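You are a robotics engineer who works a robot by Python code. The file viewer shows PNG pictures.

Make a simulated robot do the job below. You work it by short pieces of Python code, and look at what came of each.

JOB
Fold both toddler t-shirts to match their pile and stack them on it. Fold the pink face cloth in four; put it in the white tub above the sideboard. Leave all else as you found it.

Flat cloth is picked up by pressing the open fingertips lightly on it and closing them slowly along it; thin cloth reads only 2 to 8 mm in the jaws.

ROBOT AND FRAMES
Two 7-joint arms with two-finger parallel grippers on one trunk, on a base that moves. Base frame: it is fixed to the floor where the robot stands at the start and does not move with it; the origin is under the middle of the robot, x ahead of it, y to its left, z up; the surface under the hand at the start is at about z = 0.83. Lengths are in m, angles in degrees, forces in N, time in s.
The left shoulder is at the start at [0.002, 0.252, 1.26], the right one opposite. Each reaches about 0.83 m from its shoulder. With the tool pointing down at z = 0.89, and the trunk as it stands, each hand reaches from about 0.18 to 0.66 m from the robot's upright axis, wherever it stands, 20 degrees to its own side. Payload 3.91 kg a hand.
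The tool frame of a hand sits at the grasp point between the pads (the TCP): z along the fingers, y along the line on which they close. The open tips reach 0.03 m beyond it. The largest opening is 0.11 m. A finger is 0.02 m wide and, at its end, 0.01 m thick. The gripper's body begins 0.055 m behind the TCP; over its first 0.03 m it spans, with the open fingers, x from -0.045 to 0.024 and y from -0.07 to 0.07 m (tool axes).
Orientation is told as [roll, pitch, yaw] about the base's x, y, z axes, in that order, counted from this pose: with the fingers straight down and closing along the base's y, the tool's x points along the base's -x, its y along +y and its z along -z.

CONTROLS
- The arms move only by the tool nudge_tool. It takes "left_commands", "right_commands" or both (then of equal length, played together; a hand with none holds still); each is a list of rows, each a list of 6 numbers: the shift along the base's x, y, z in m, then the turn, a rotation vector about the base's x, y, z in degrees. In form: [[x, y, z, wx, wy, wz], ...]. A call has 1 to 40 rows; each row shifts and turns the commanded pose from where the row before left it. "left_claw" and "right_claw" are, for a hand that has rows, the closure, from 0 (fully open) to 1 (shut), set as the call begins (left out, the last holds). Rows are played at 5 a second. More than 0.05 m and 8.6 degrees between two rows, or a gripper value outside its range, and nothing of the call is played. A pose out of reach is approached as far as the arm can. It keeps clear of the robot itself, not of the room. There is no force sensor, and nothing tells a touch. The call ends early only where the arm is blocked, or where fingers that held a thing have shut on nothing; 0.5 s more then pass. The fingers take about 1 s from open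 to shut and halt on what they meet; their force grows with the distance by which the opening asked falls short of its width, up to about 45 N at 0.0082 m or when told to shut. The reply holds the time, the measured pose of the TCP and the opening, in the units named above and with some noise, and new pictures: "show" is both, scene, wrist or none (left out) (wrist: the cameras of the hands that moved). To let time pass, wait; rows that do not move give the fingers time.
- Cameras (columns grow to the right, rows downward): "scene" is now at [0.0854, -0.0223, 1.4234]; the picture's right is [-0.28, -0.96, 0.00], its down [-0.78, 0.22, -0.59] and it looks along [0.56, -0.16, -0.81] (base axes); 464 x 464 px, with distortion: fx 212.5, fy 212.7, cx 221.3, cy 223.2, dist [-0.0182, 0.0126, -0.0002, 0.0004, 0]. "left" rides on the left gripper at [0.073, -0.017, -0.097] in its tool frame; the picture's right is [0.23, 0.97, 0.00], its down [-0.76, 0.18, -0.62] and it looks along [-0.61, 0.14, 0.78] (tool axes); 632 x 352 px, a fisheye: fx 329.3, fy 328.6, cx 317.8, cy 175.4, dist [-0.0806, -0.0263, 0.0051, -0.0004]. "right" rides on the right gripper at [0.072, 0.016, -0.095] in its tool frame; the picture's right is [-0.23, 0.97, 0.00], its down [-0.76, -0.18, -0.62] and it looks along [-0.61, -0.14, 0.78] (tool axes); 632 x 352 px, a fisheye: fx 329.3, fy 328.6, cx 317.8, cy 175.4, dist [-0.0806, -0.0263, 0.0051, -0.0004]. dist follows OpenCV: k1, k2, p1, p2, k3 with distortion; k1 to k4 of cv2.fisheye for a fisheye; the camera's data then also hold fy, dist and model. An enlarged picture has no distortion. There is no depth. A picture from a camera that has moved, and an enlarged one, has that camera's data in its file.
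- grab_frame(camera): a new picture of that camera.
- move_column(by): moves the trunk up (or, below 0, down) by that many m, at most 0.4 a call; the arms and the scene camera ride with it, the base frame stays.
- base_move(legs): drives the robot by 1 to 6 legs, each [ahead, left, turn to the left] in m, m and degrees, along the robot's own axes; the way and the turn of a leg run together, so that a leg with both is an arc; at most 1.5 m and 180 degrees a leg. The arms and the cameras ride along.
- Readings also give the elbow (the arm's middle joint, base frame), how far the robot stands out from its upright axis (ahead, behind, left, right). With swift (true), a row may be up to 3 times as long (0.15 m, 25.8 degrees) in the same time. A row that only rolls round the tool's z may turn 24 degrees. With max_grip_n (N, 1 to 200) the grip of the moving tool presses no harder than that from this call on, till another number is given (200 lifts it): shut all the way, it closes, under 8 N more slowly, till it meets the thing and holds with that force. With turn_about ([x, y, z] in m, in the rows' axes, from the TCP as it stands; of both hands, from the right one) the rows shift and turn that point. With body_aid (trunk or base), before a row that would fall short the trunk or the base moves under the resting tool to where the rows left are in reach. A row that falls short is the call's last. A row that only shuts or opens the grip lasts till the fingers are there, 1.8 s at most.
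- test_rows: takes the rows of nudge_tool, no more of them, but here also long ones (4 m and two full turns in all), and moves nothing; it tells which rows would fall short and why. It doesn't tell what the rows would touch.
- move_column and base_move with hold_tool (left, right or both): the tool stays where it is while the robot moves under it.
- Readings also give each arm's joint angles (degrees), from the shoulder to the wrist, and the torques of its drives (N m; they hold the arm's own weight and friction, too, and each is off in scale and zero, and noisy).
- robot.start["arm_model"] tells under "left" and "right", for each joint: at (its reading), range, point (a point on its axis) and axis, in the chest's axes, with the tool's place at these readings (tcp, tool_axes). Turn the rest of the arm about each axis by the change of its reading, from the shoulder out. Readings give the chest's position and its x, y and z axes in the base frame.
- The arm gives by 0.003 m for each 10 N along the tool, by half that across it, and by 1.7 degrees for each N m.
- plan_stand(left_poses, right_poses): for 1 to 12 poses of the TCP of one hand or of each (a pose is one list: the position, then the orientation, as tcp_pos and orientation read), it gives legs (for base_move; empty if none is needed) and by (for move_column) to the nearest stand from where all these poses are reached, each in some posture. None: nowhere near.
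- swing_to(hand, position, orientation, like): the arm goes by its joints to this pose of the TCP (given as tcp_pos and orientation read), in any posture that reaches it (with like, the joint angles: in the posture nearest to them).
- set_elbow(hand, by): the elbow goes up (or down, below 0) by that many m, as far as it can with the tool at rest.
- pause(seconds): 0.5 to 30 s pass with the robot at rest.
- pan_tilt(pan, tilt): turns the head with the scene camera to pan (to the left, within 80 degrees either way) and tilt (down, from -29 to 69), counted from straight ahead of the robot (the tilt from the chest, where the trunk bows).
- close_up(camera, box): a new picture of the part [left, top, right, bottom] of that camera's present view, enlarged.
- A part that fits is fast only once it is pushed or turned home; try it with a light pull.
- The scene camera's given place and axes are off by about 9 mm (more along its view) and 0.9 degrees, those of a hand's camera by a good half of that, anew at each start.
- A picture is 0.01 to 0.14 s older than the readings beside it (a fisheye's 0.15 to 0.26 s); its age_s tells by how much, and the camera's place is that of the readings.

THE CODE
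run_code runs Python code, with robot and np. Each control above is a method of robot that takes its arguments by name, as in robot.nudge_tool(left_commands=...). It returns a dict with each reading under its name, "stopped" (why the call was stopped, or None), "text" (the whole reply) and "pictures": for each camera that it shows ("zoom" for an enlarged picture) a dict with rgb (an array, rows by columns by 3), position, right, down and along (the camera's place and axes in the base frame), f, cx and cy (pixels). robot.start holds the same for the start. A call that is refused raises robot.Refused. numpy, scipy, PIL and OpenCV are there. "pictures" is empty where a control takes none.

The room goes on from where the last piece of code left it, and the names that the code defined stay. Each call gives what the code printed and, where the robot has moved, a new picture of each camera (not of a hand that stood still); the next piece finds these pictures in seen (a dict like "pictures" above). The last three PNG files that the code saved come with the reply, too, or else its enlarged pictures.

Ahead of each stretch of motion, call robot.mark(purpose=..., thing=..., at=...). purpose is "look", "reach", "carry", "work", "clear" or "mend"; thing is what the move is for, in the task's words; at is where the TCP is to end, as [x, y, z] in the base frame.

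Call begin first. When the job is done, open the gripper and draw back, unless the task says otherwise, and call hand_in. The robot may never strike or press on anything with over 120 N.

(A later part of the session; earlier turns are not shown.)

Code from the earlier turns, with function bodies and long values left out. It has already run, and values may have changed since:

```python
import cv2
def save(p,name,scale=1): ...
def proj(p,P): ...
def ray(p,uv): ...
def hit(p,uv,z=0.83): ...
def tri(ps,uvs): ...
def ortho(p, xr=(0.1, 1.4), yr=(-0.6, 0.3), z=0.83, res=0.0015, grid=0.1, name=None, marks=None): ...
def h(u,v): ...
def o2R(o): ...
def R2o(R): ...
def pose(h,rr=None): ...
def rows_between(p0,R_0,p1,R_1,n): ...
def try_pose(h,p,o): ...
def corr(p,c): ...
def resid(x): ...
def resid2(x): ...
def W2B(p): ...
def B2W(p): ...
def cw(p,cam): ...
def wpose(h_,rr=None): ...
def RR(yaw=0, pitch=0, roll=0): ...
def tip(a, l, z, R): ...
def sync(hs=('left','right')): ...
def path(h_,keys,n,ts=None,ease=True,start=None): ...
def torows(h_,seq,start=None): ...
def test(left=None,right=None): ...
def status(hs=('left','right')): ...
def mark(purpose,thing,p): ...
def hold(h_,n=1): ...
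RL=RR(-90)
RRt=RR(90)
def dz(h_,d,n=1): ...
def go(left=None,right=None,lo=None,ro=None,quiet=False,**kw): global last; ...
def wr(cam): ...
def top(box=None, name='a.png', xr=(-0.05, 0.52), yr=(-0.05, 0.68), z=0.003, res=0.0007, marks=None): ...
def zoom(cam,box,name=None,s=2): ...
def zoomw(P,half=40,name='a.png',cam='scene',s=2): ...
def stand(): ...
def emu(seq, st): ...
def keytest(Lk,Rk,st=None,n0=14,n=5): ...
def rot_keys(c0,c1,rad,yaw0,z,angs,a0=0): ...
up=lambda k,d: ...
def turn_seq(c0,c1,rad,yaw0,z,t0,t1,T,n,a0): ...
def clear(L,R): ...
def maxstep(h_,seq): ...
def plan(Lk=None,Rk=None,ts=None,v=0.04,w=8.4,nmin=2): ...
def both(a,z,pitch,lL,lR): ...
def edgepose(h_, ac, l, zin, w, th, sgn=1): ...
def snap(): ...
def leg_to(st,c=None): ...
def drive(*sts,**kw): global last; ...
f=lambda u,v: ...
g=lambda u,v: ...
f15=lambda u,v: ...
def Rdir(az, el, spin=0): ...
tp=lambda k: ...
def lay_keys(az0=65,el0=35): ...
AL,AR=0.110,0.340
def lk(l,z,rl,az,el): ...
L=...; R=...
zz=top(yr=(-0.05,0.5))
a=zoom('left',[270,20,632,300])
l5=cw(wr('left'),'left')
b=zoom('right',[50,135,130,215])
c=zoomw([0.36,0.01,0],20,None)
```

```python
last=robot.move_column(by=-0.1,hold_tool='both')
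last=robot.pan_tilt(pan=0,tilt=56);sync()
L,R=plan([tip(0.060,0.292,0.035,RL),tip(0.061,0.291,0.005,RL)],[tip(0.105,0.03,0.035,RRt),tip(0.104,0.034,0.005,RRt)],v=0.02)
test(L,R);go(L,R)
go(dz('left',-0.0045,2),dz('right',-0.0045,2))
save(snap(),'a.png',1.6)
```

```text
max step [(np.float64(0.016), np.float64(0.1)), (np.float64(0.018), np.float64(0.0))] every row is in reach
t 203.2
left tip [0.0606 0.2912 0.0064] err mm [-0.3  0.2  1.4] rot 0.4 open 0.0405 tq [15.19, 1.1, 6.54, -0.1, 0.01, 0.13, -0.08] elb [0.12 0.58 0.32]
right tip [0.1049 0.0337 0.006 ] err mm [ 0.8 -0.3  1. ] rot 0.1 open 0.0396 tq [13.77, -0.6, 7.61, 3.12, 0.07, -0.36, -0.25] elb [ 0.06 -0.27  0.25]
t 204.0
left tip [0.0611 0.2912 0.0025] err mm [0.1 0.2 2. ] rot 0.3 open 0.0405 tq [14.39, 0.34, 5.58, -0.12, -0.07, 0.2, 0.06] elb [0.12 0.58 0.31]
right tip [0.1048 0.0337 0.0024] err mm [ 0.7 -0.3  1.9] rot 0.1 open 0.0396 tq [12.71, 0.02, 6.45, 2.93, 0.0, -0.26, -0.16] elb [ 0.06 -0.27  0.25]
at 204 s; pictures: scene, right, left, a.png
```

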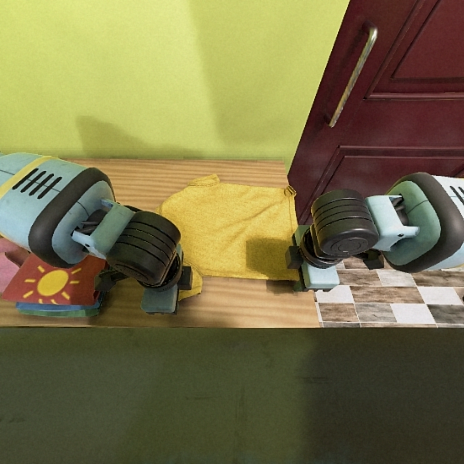

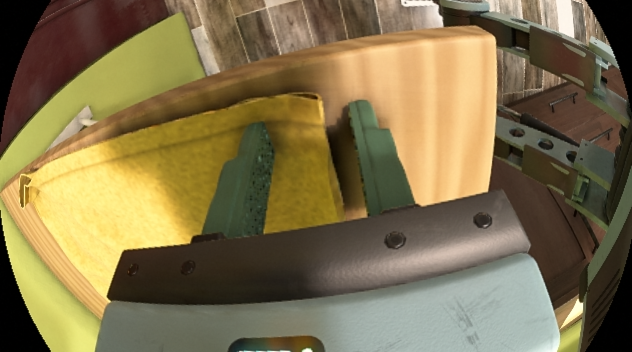

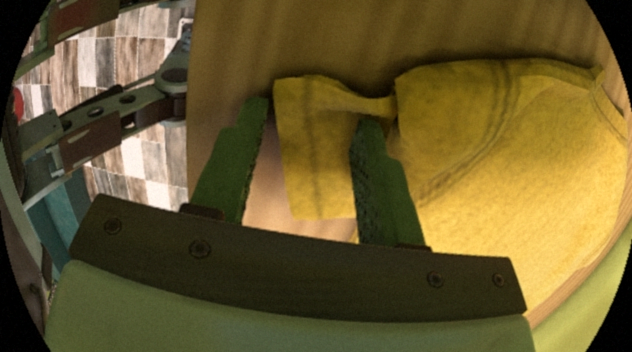

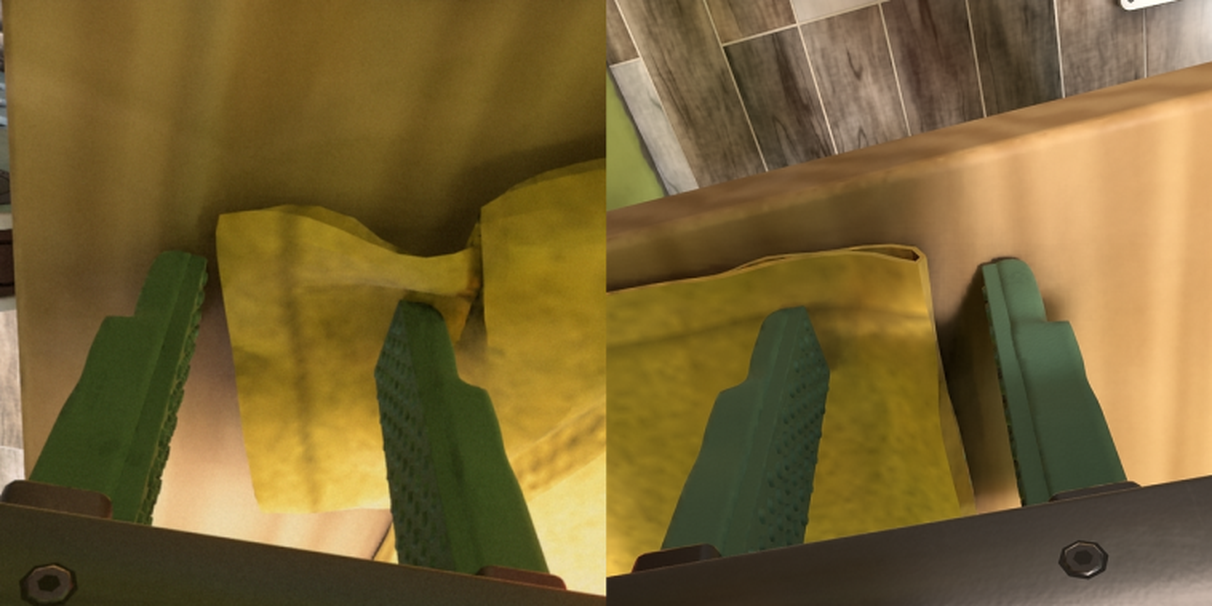

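```python
for o in (0.027,0.015,0.0):
    go(hold('left'),hold('right'),lo=o,ro=o,quiet=o>0)
mark('work','yellow toddler t-shirt, near side fold',tip(0.2,0.3,0.02,RL))
L,R=plan([tip(0.03,0.295,0.008,RL),tip(-0.002,0.30,0.012,RL)],[tip(0.092,0.038,0.006,RRt),tip(0.08,0.042,0.008,RRt)],v=0.016)
test(L,R);go(L,R)
zz=top(yr=(-0.05,0.5))
ortho(cw(wr('left'),'left'),xr=(-0.02,0.45),yr=(0.2,0.5),z=0.002,res=0.0006,grid=0.05,name='b.png');
```

```text
t 206.7
left tip [0.0613 0.291  0.0022] err mm [0.2 0.  1.7] rot 0.4 open 0.003 tq [13.35, 0.22, 5.24, 0.0, 0.03, 0.15, 0.01] elb [0.12 0.58 0.31]
right tip [0.1049 0.0341 0.0023] err mm [0.9 0.  1.8] rot 0.1 open 0.0027 tq [12.42, -0.05, 6.24, 2.53, 0.08, -0.4, -0.23] elb [ 0.06 -0.27  0.25]
max step [(np.float64(0.013), np.float64(0.0)), (np.float64(0.005), np.float64(0.0))] every row is in reach
t 208.5
left tip [-0.0012  0.2995  0.013 ] err mm [ 0.8 -0.5  1. ] rot 0.3 open 0.003 tq [12.95, 0.08, 4.98, -0.26, 0.12, 0.16, -0.08] elb [0.12 0.57 0.31]
right tip [0.0809 0.0418 0.0092] err mm [ 1.  -0.3  1.2] rot 0.2 open 0.0027 tq [13.14, -0.29, 7.07, 2.59, 0.0, -0.49, -0.23] elb [ 0.07 -0.27  0.25]
at 208 s; pictures: scene, right, left, a.png, b.png
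```

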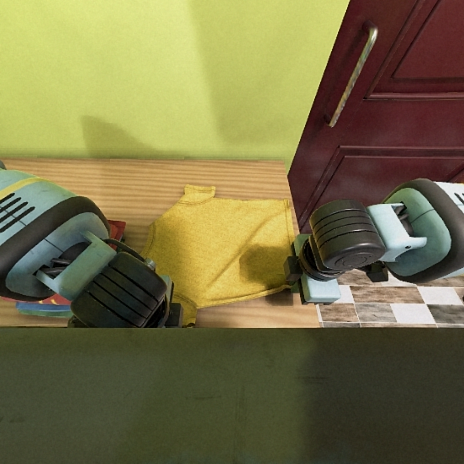

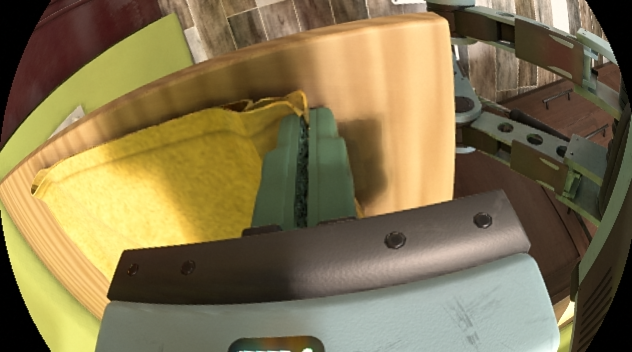

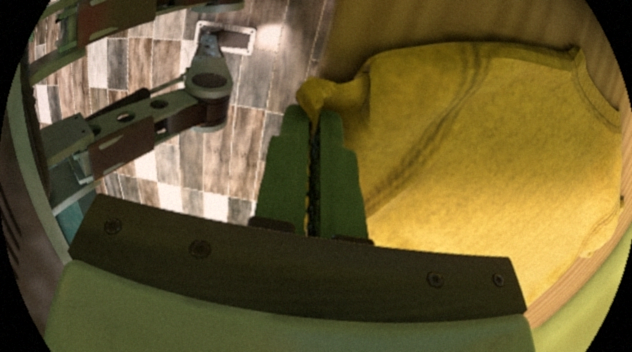

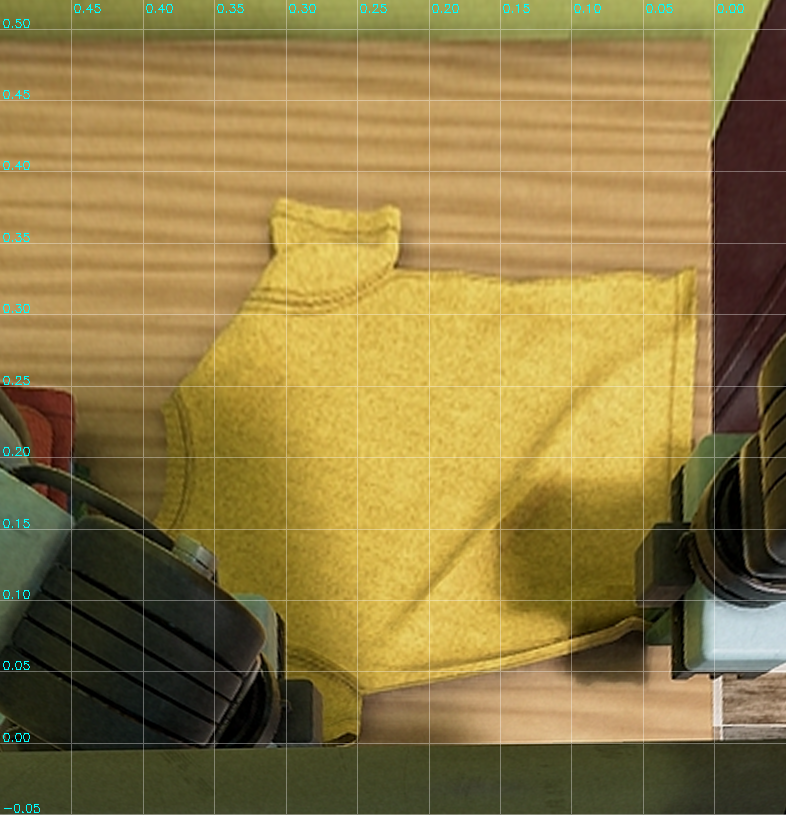

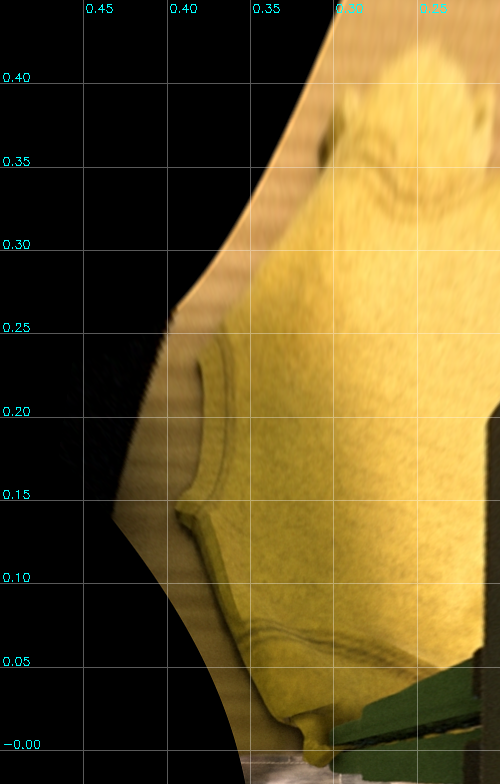

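```python
lL,lR=0.30,0.042
L=path('left',[tip(0.031,lL,0.06,RR(-90,8)),tip(0.103,lL,0.082,RR(-90,16)),tip(0.168,lL,0.058,RR(-90,24)),tip(0.199,lL,0.02,RR(-90,28))],13,ts=[1,2,3,4])
R=path('right',[tip(0.088,lR,0.022,RR(90,8)),tip(0.107,lR,0.028,RR(90,16)),tip(0.127,lR,0.024,RR(90,24)),tip(0.137,lR,0.016,RR(90,28))],13,ts=[1,2,3,4])
test(L,R);go(L,R)
zz=top(yr=(-0.05,0.5))
```

```text
max step [(np.float64(0.033), np.float64(3.1)), (np.float64(0.01), np.float64(3.1))] every row is in reach
t 211.5
left tip [0.1986 0.2997 0.0211] err mm [-0.4 -0.4  1.1] rot 0.3 open 0.003 tq [20.9, 0.56, 7.19, -1.51, 0.23, -0.07, 0.01] elb [0.13 0.54 0.29]
right tip [0.1375 0.0421 0.0177] err mm [0.5 0.  1.7] rot 0.1 open 0.0027 tq [16.68, -0.65, 8.9, 2.17, 0.3, -0.55, -0.17] elb [ 0.1  -0.23  0.25]
at 212 s; pictures: scene, right, left, a.png
```

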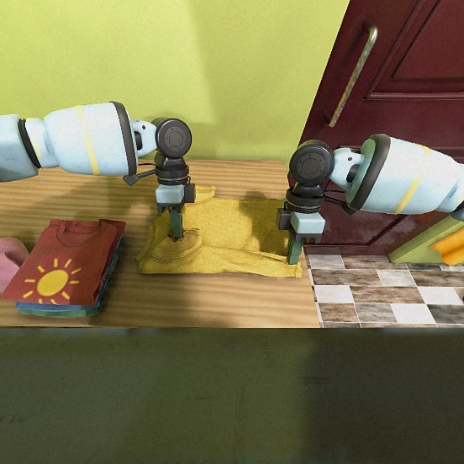

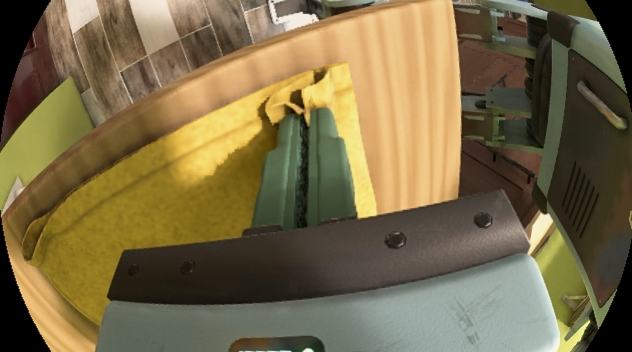

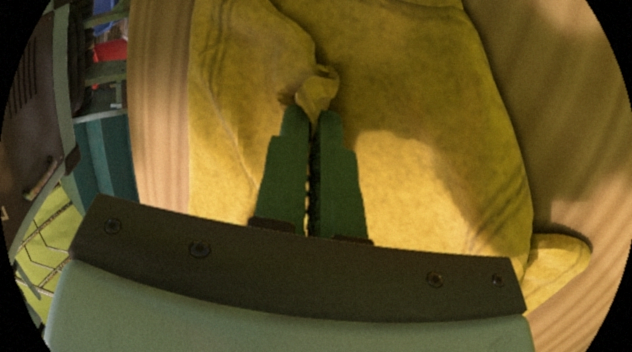

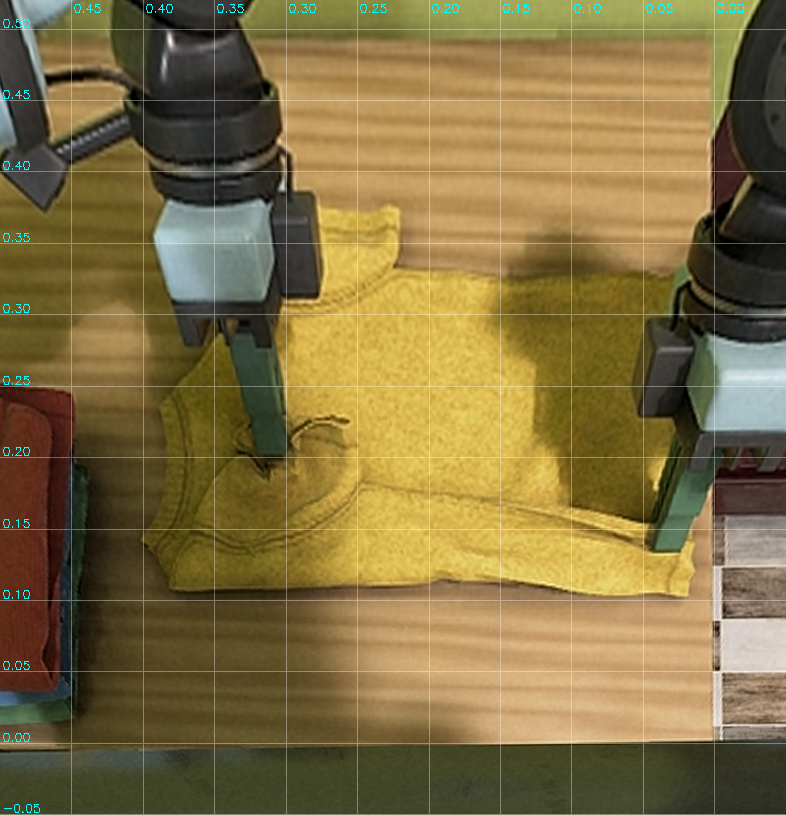

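```python
mark('clear','yellow toddler t-shirt, near side fold',tip(0.27,lL,0.06,RL))
L=path('left',[tip(0.207,lL,0.017,RR(-90,16)),tip(0.225,lL,0.013,RR(-90,6)),tip(0.25,lL,0.015,RR(-90,0)),tip(0.275,lL,0.055,RR(-90,0))],11,ts=[1.5,2.5,3.8,5.5])
R=path('right',[tip(0.143,lR,0.014,RR(90,16)),tip(0.158,lR,0.012,RR(90,6)),tip(0.18,lR,0.014,RR(90,0)),tip(0.225,lR,0.055,RR(90,0))],11,ts=[1.5,2.5,3.8,5.5])
go(L,R,lo=0.018,ro=0.018,quiet=True)
mark('reach','yellow toddler t-shirt, far sleeve and hem',tip(0.36,0.29,0.0,RL))
L,R=plan([tip(0.33,0.305,0.065,RL)],[tip(0.29,0.04,0.06,RRt)],v=0.025)
go(L,R,lo=0.04,ro=0.04)
zz=top(yr=(-0.05,0.5))
YA=zoom('left',[190,0,470,240],'b.png',1.5)
YB=zoom('right',[190,20,430,220],'c.png',1.2)
```

```text
t 215.5
left tip [0.3301 0.304  0.0653] err mm [ 0.2 -1.1  0.3] rot 0.4 open 0.0399 tq [22.02, 0.94, 6.73, -2.1, -0.14, 0.22, -0.04] elb [0.13 0.54 0.33]
right tip [0.2911 0.0404 0.0614] err mm [1.3 0.3 1.4] rot 0.5 open 0.0396 tq [19.53, -0.14, 9.24, 1.39, -0.13, -0.3, -0.16] elb [ 0.11 -0.21  0.29]
at 215 s; pictures: scene, right, left, a.png, b.png, c.png
```

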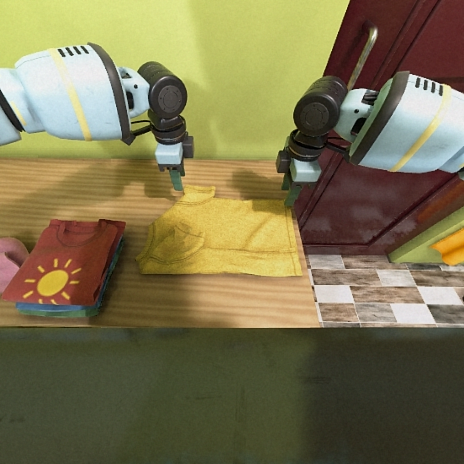

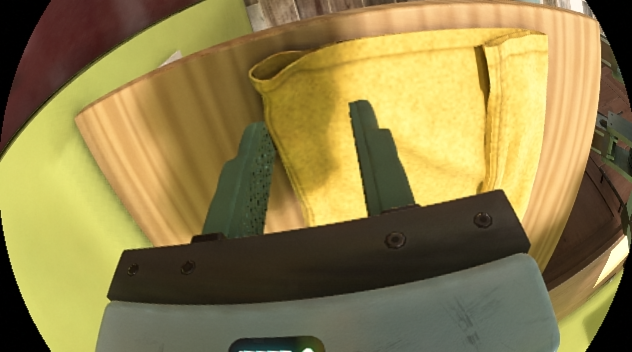

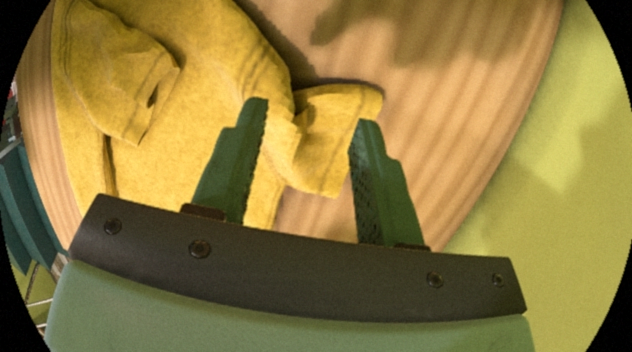

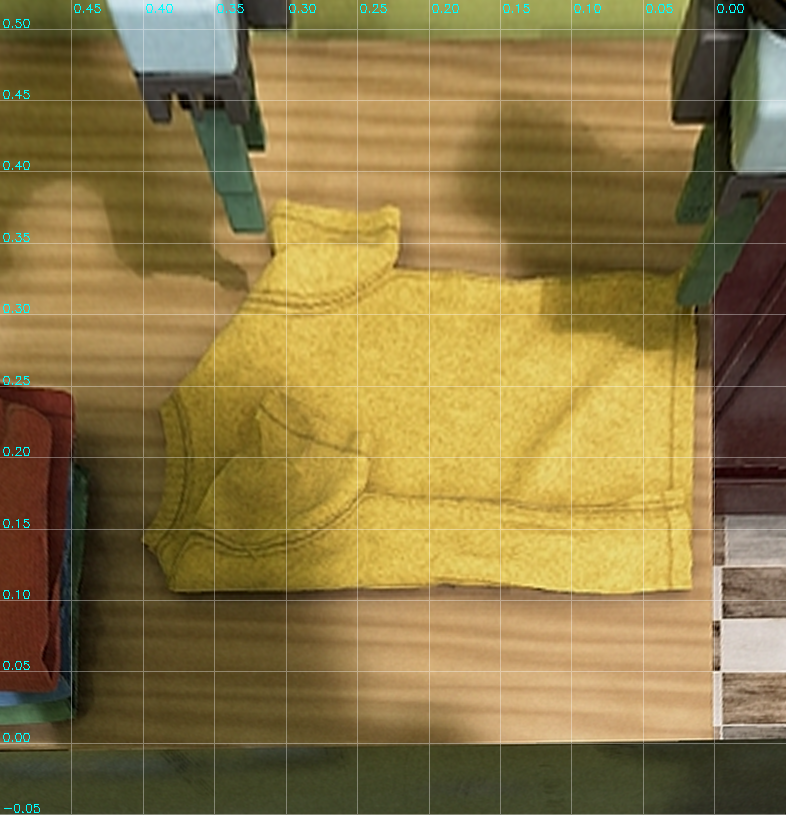

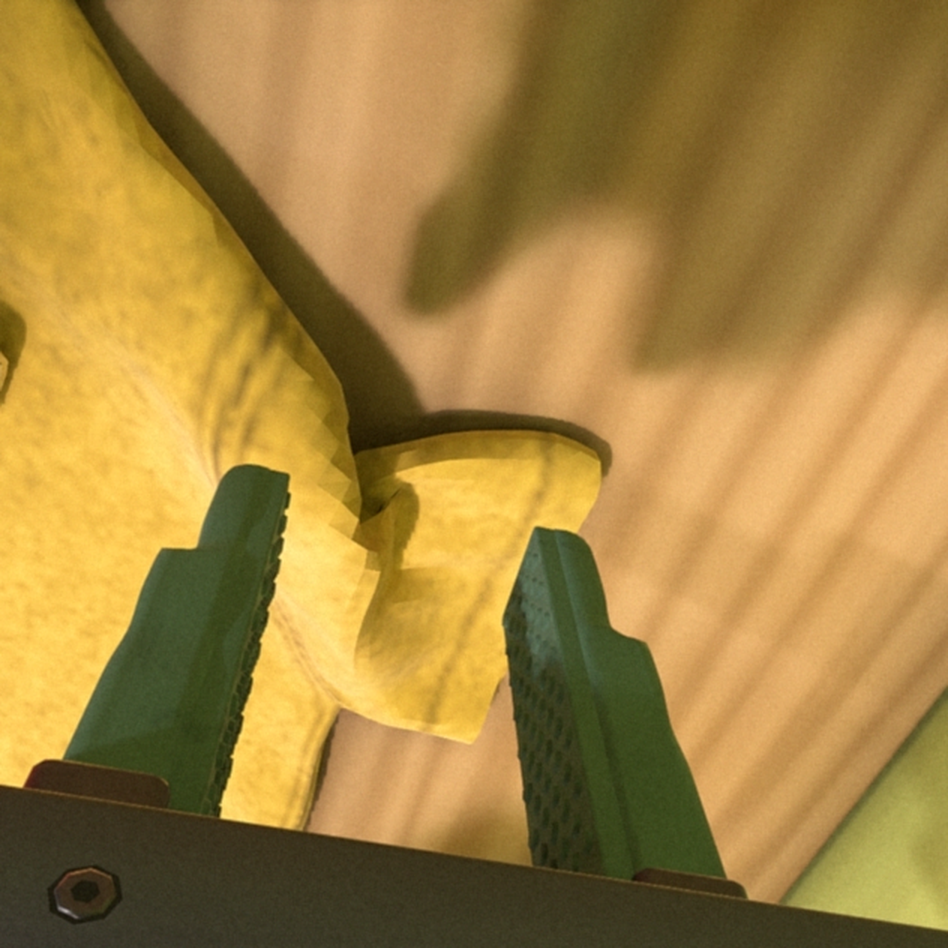

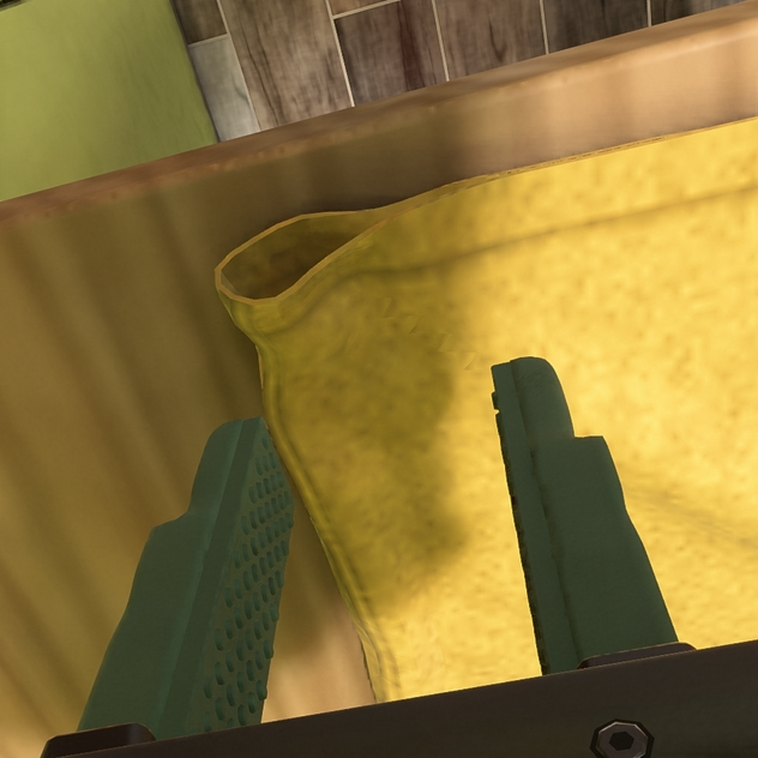

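```python
print('cuff top',hit(YA,[f15(600,465),f15(472,742),f15(355,455)],0.003))
for z_ in (0.012,0.022): print(z_,hit(YA,[f15(345,400),f15(360,520),f15(378,570),f15(355,670)],z_))
print('hem corner',hit(YB,[(222/1.2,280/1.2),(270/1.2,400/1.2),(370/1.2,690/1.2)],0.004))
z=zoomw([0.33,0.29,0],32,'a.png')
```

```text
cuff top [[0.3779 0.2999 0.003 ]
 [0.3713 0.2074 0.003 ]
 [0.3211 0.2896 0.003 ]]
0.012 [[0.3166 0.3056 0.012 ]
 [0.3249 0.278  0.012 ]
 [0.3316 0.2655 0.012 ]
 [0.3315 0.2337 0.012 ]]
0.022 [[0.3166 0.3095 0.022 ]
 [0.3244 0.2834 0.022 ]
 [0.3308 0.2716 0.022 ]
 [0.3307 0.2415 0.022 ]]
hem corner [[0.3271 0.0237 0.004 ]
 [0.3265 0.0553 0.004 ]
 [0.3297 0.1628 0.004 ]]
at 215 s; pictures: a.png
```

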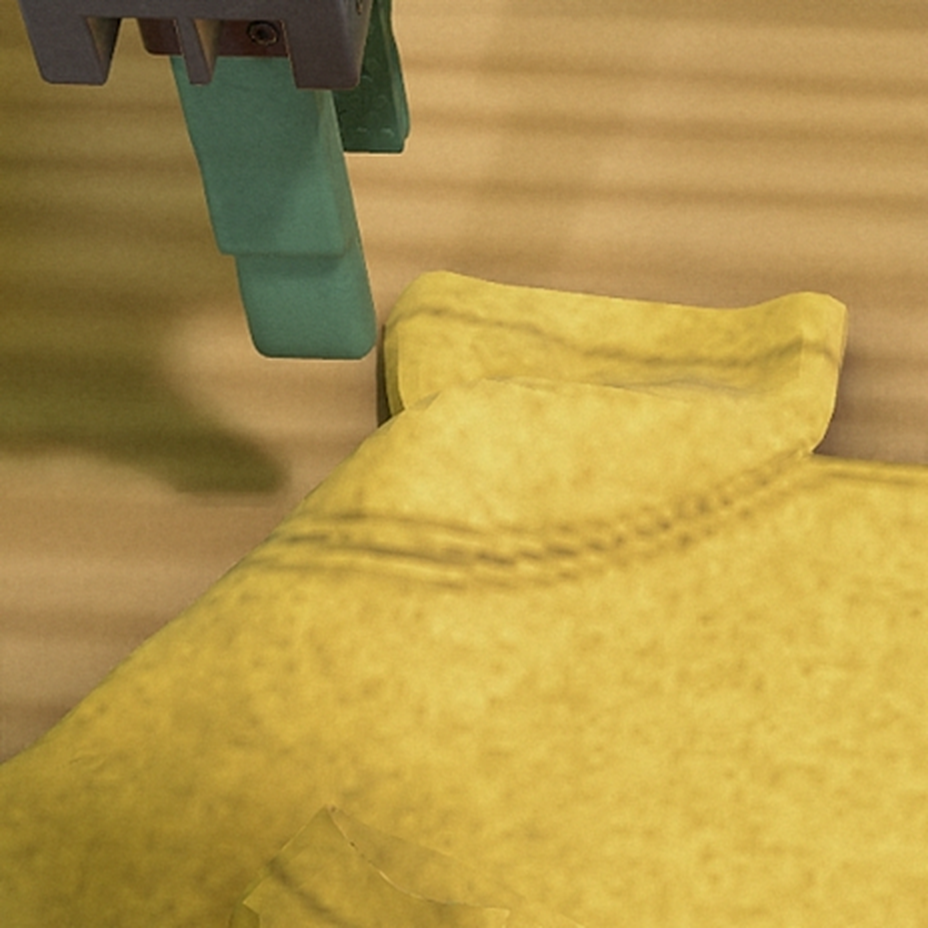

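```python
L,R=plan([tip(0.360,0.292,0.035,RL),tip(0.363,0.290,0.005,RL)],[tip(0.317,0.04,0.035,RRt),tip(0.319,0.04,0.005,RRt)],v=0.02)
go(L,R,lo=0.038,quiet=True)
go(dz('left',-0.004,2),dz('right',-0.005,2))
i1=snap()
for o in (0.026,0.015,0.0):
    go(hold('left'),hold('right'),lo=o,ro=o,quiet=o>0)
save(np.vstack([i1,snap()]),'a.png',1.4)
```

```text
t 217.8
left tip [0.363  0.2896 0.0031] err mm [ 0.  -0.5  2.1] rot 0.3 open 0.0369 tq [20.79, 0.19, 5.97, -2.69, -0.11, 0.15, -0.1] elb [0.14 0.49 0.29]
right tip [0.3199 0.0399 0.0025] err mm [ 1.  -0.2  2.5] rot 0.4 open 0.0396 tq [19.3, -0.76, 8.37, 1.47, -0.03, -0.43, -0.26] elb [ 0.12 -0.19  0.26]
t 219.8
left tip [0.3628 0.2897 0.0032] err mm [-0.3 -0.5  2.2] rot 0.4 open 0.003 tq [21.09, 0.55, 5.29, -1.8, 0.01, 0.22, -0.01] elb [0.14 0.49 0.29]
right tip [0.3196 0.0405 0.0027] err mm [0.6 0.4 2.7] rot 0.3 open 0.0024 tq [18.65, -0.4, 8.25, 1.68, -0.09, -0.3, -0.2] elb [ 0.12 -0.19  0.26]
at 220 s; pictures: scene, right, left, a.png
```

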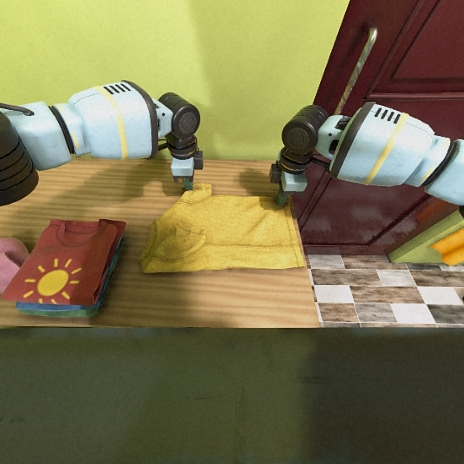

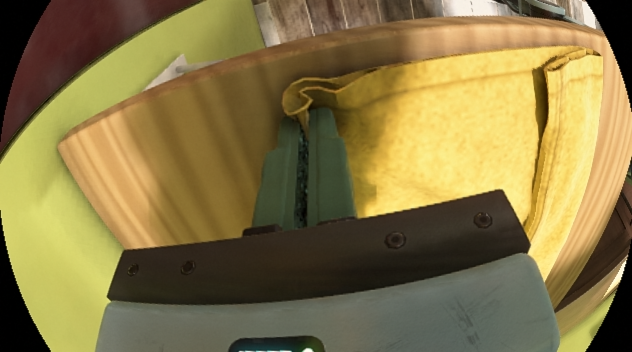

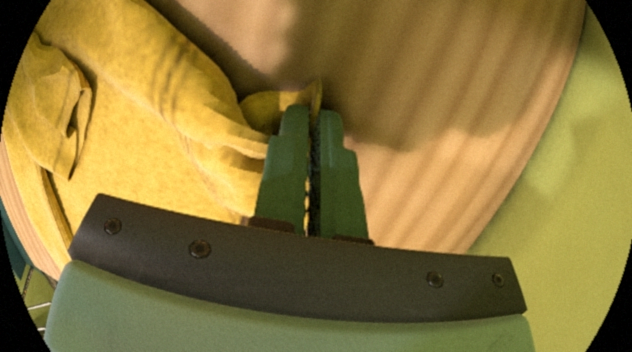

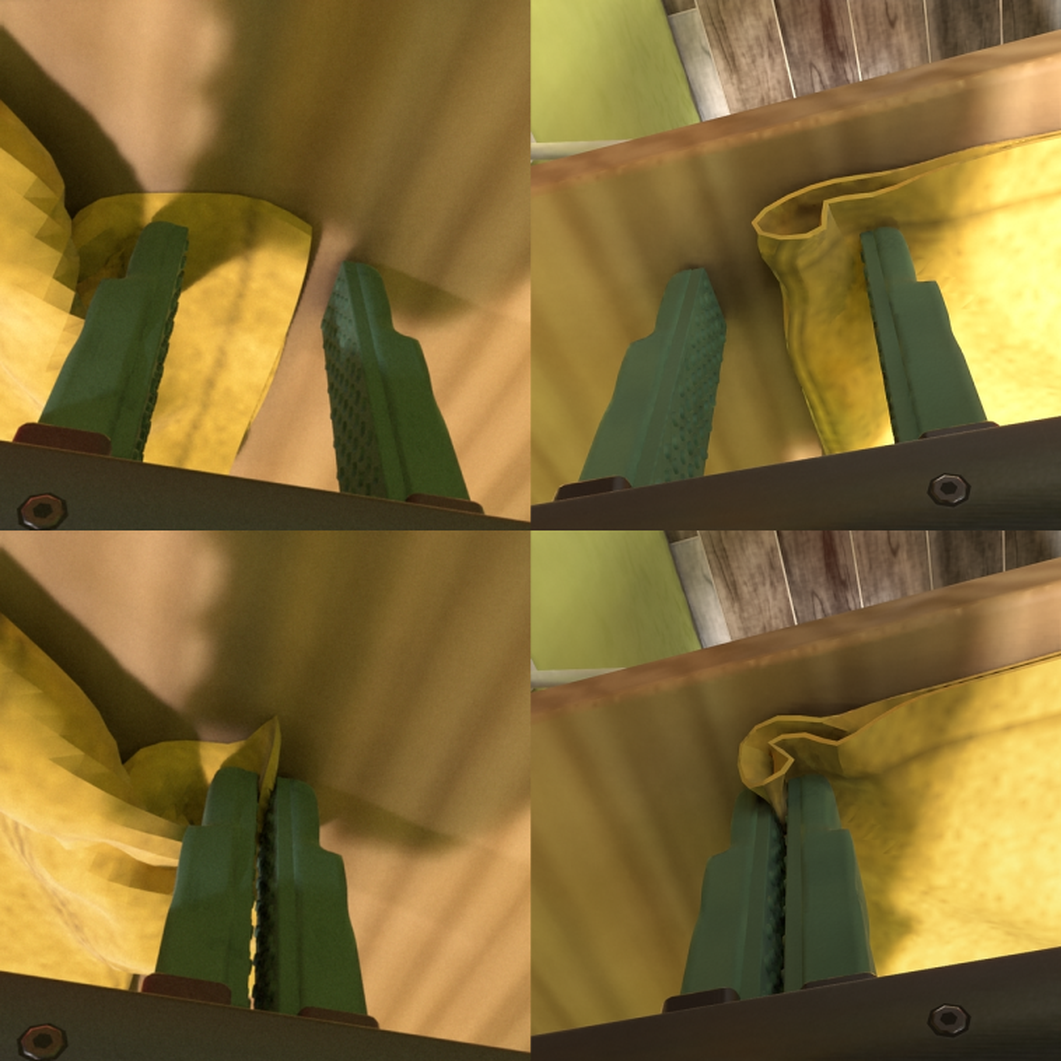

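```python
mark('work','yellow toddler t-shirt, far side fold',tip(0.2,0.295,0.02,RL))
L,R=plan([tip(0.388,0.295,0.04,RR(-90,0)),tip(0.385,0.298,0.075,RR(-90,-3)),tip(0.36,0.298,0.105,RR(-90,-6))],[tip(0.32,0.04,0.012,RR(90,0)),tip(0.317,0.04,0.022,RR(90,-3)),tip(0.308,0.041,0.032,RR(90,-6))],v=0.018,ts=[1,1.8,2.6])
go(L,R)
zz=top(yr=(-0.05,0.5));save(zz,'c.png',2)
YA=zoom('left',[130,0,430,240],'b.png',1.5)
```

```text
t 222.1
left tip [0.3599 0.2977 0.1066] err mm [-0.1 -0.5  1.6] rot 0.3 open 0.003 tq [21.92, 0.15, 7.11, -3.12, -0.13, 0.14, -0.02] elb [0.13 0.53 0.36]
right tip [0.3095 0.0411 0.0337] err mm [1.6 0.1 1.8] rot 0.3 open 0.0024 tq [19.2, -0.28, 9.53, 1.14, 0.01, -0.24, -0.26] elb [ 0.11 -0.21  0.28]
at 222 s; pictures: scene, right, left, a.png, c.png, b.png
```

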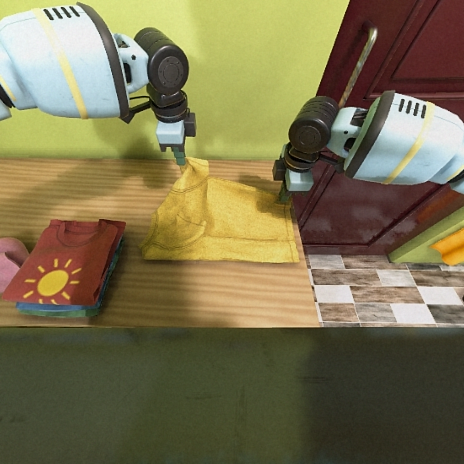

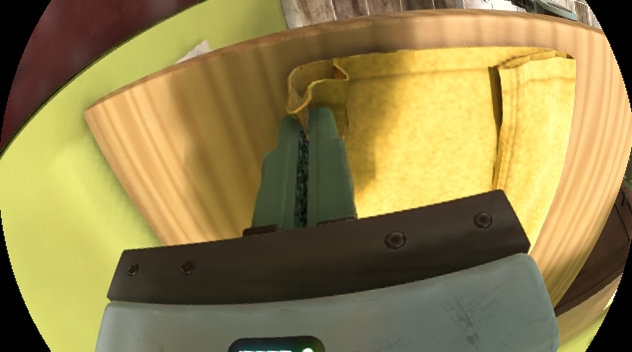

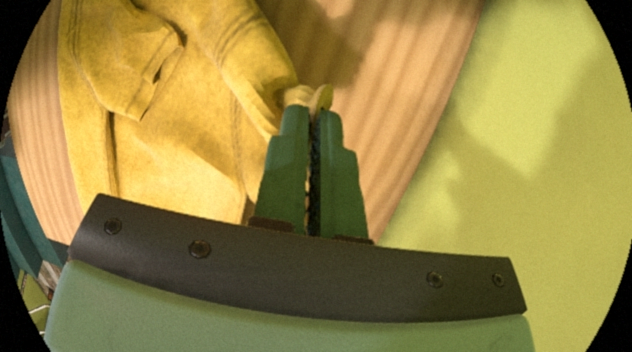

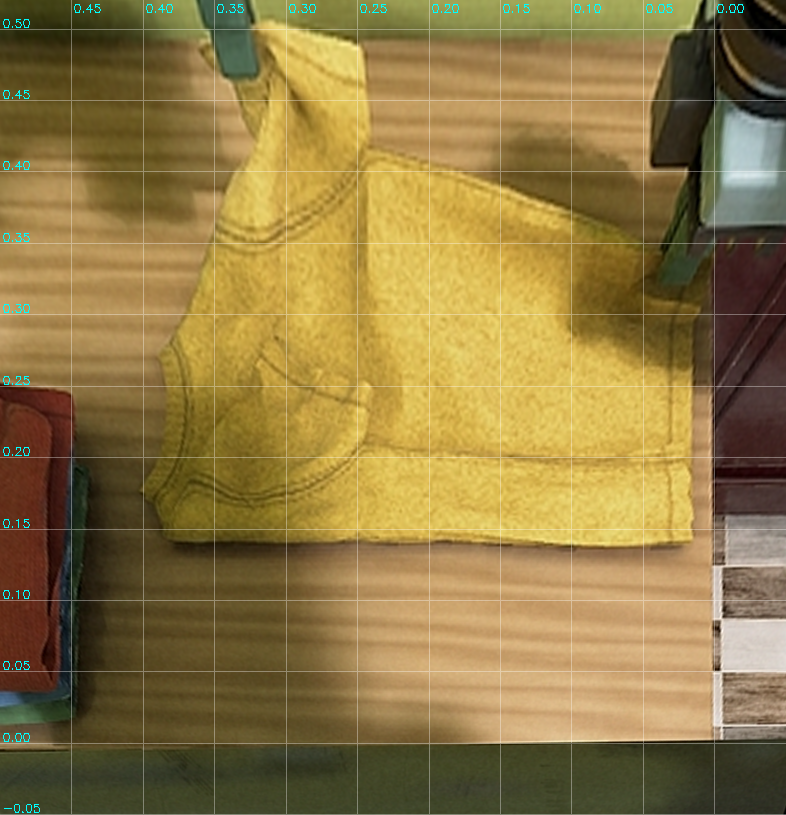

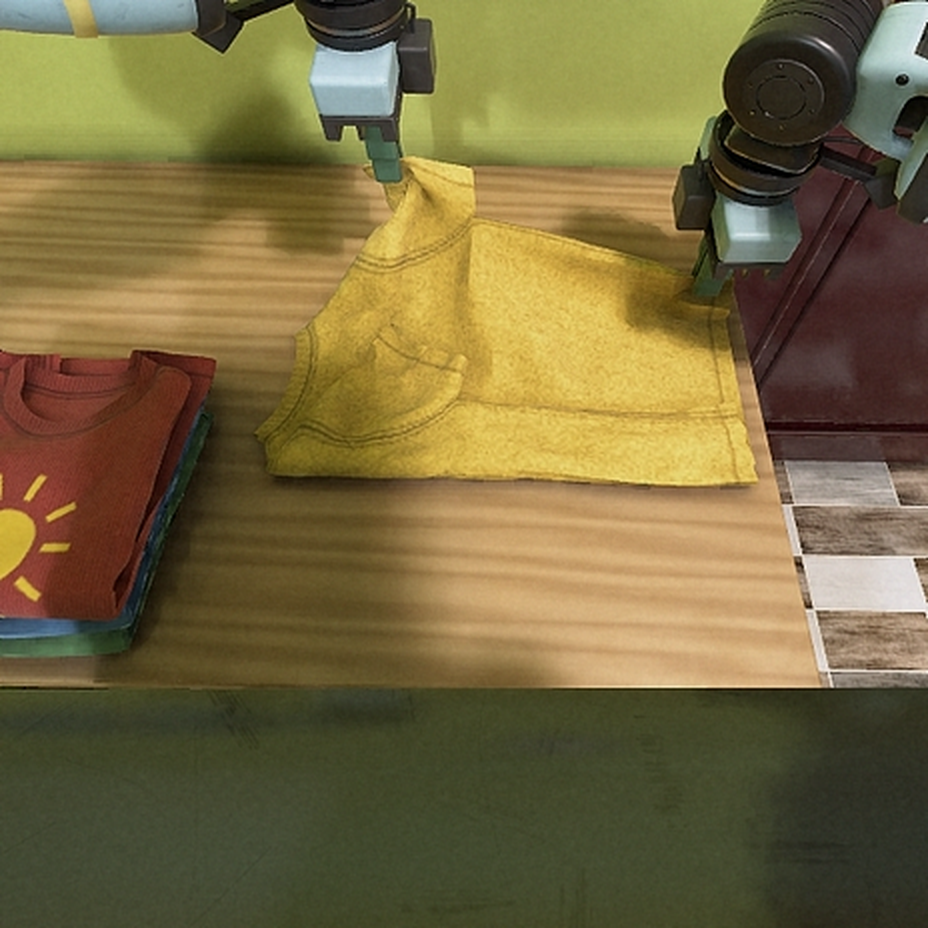

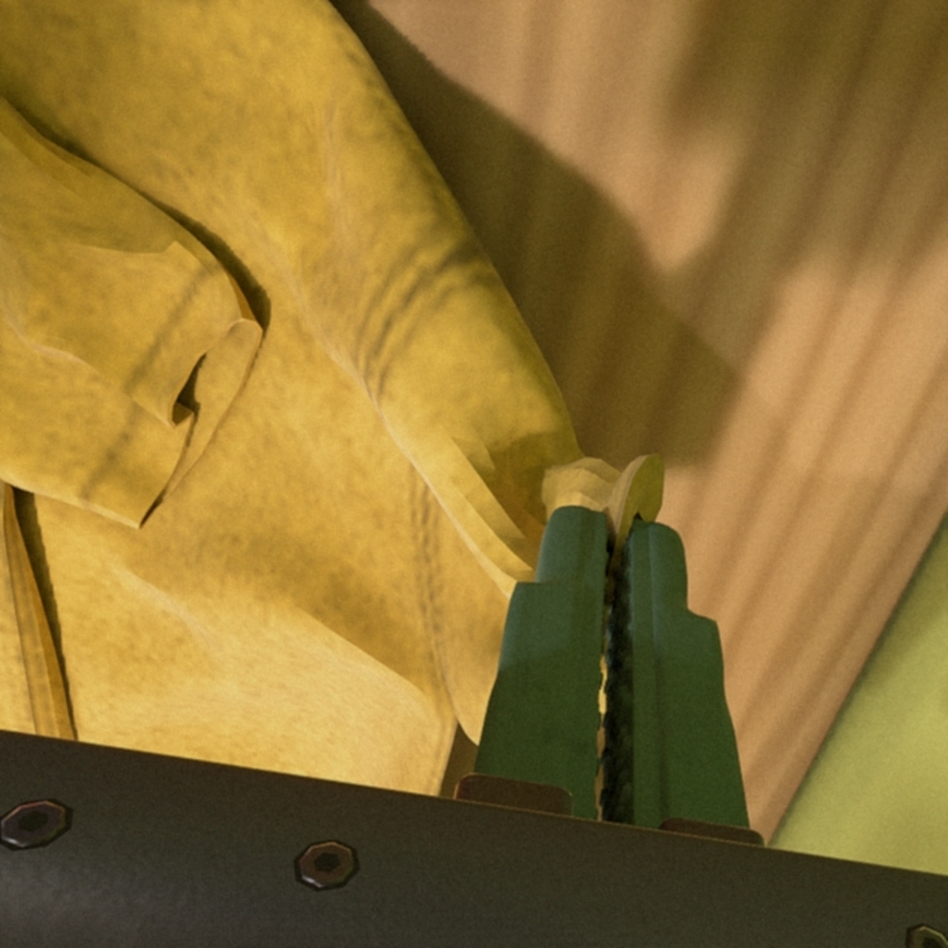

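```python
status()
import inspect
p=snap()
```

```text
left tip [0.3599 0.2977 0.1066] err mm [-0.1 -0.5  1.6] rot 0.3 open 0.003 tq [21.92, 0.15, 7.11, -3.12, -0.13, 0.14, -0.02] elb [0.13 0.53 0.36]
right tip [0.3095 0.0411 0.0337] err mm [1.6 0.1 1.8] rot 0.3 open 0.0024 tq [19.2, -0.28, 9.53, 1.14, 0.01, -0.24, -0.26] elb [ 0.11 -0.21  0.28]
at 222 s; pictures: 454_zoom.png, 455_zoom.png
```

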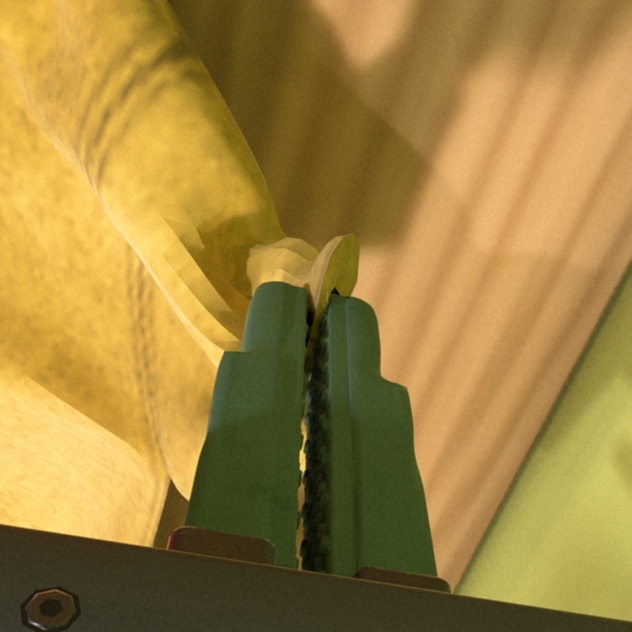

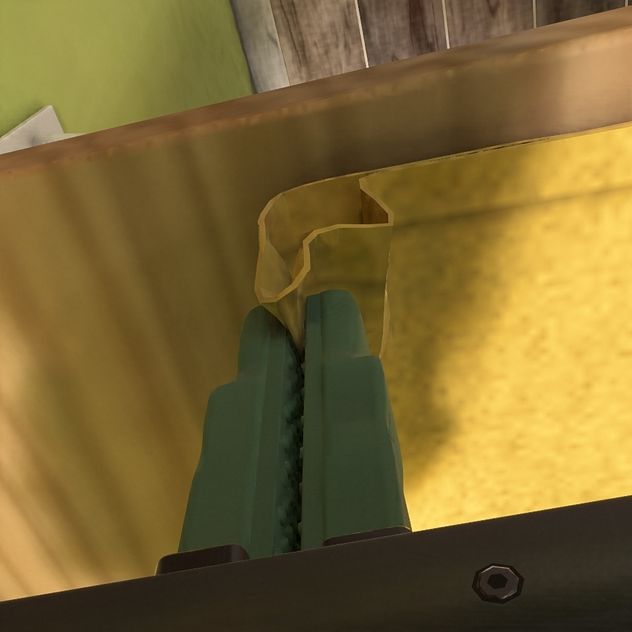

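```python
top(xr=(0.0,0.5),yr=(-0.05,0.5),res=0.0006)
zoomw((0.28,0.28,0.03),half=55,name='b.png',s=2)
p=robot.grab_frame(camera='left')['pictures']['left']; save(p,'c.png',2)
```

```text
at 222 s; pictures: a.png, b.png, c.png
```

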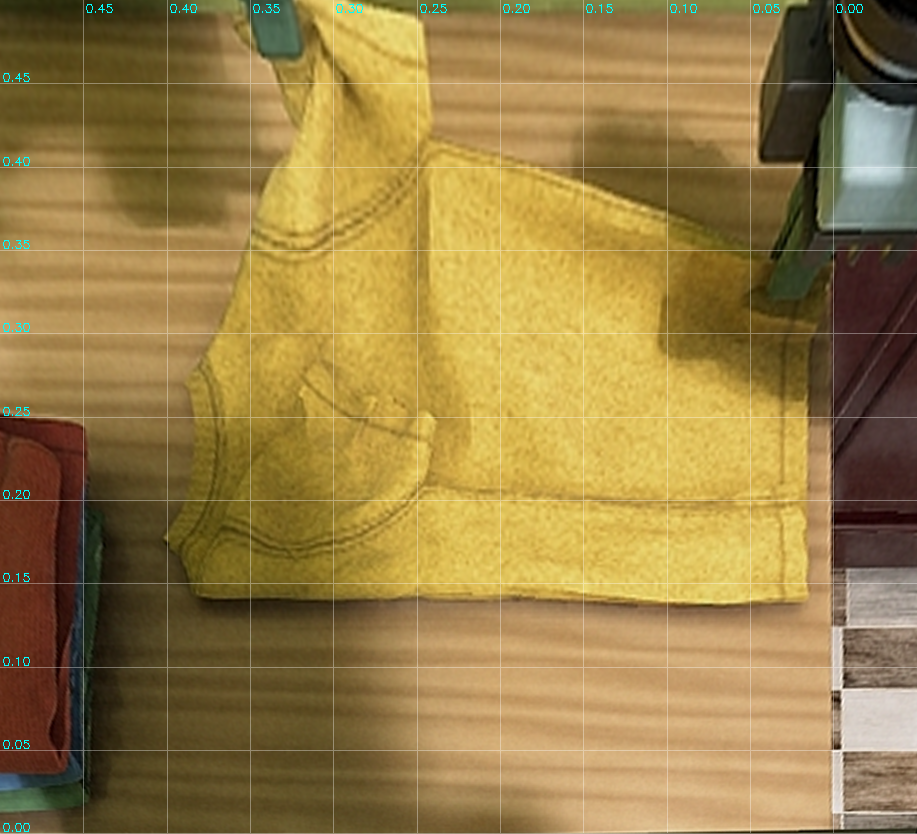

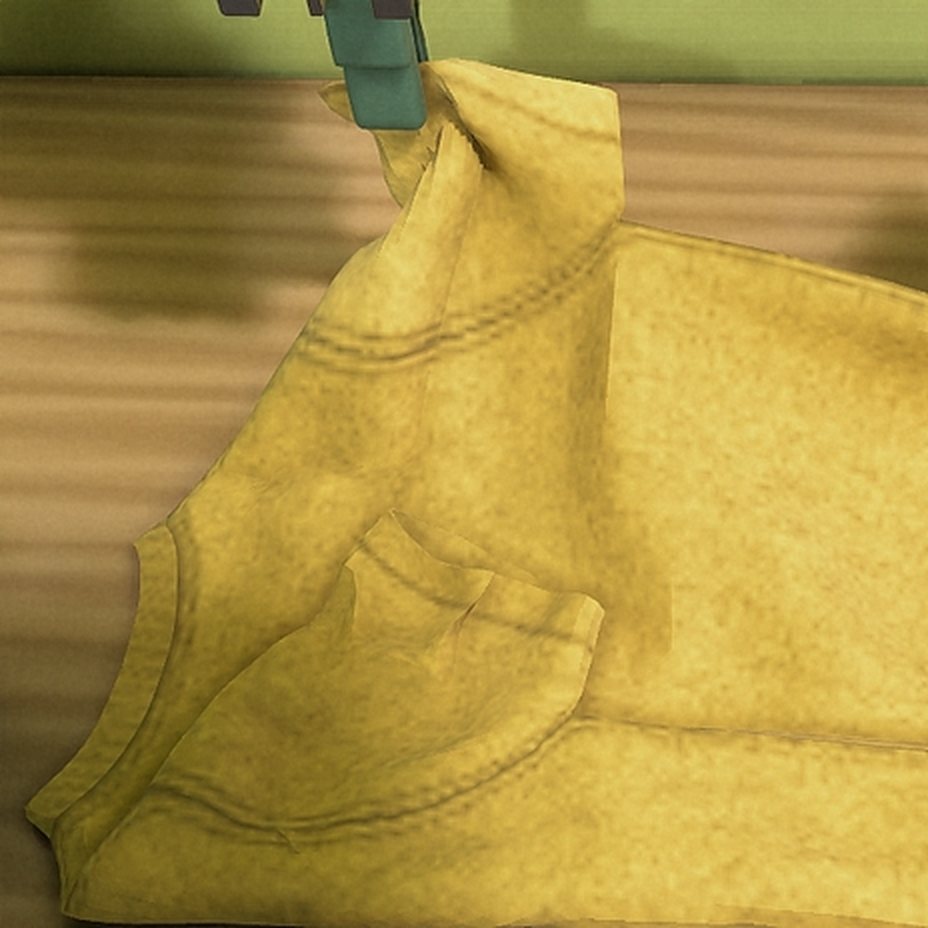

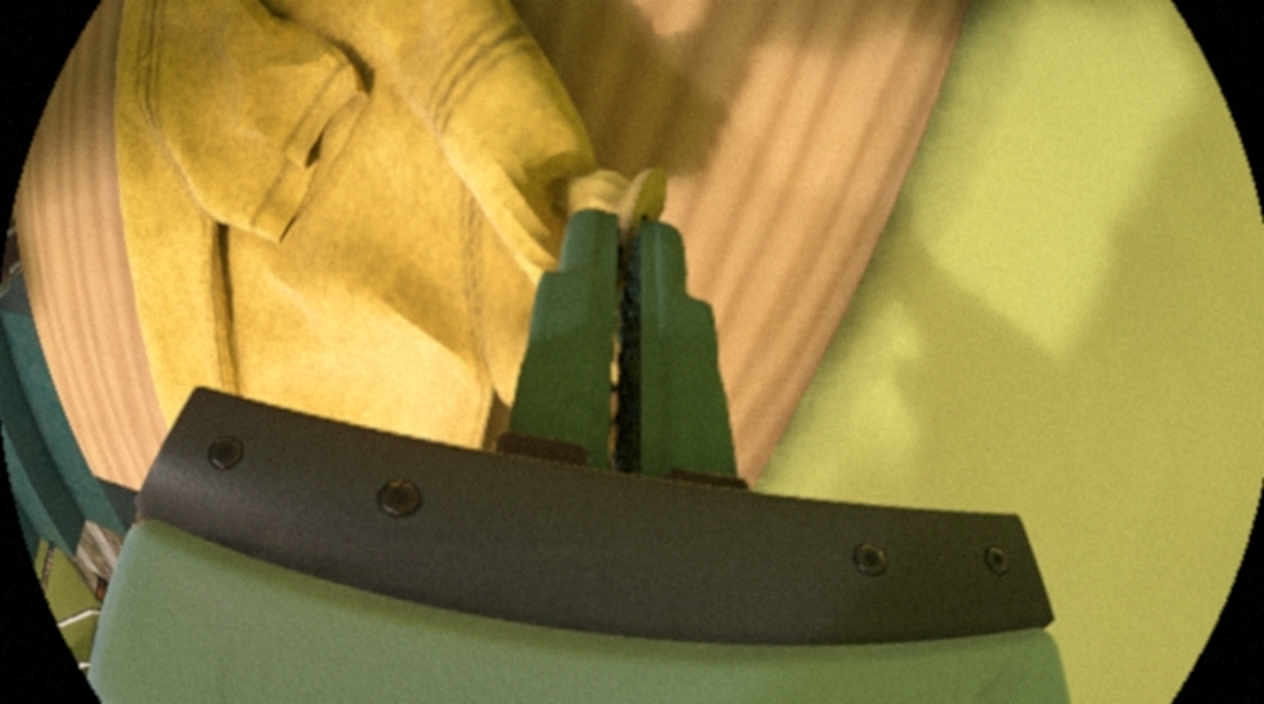

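```python
Lk=[tip(0.315,0.300,0.122,RR(-90,-12)),tip(0.26,0.302,0.105,RR(-90,-19)),tip(0.222,0.303,0.06,RR(-90,-25)),tip(0.21,0.303,0.034,RR(-90,-28))]
Rk=[tip(0.303,0.041,0.036,RR(90,-12)),tip(0.292,0.041,0.034,RR(90,-19)),tip(0.282,0.041,0.027,RR(90,-25)),tip(0.278,0.041,0.021,RR(90,-28))]
L,R=plan(Lk,Rk,v=0.025)
print(len(L)); test(L,R); clear(L,R)
mark('work','yellow t-shirt',Lk[-1])
go(L,R)
top(xr=(0.0,0.5),yr=(-0.05,0.5),res=0.0006)
```

```text
11
max step [(np.float64(0.023), np.float64(2.6)), (np.float64(0.006), np.float64(2.5))] every row is in reach
min hand distance 0.271, nearest to wall a=0.408
t 224.8
left tip [0.2106 0.3026 0.0351] err mm [ 0.6 -0.5  1.1] rot 0.1 open 0.003 tq [16.04, 0.31, 6.58, -1.05, -0.4, 0.07, 0.03] elb [0.12 0.59 0.34]
right tip [0.2793 0.0409 0.0224] err mm [ 1.6 -0.2  1.5] rot 0.5 open 0.0024 tq [16.89, 0.13, 8.66, 2.19, -0.41, -0.32, -0.23] elb [ 0.08 -0.25  0.26]
at 225 s; pictures: scene, right, left, a.png
```

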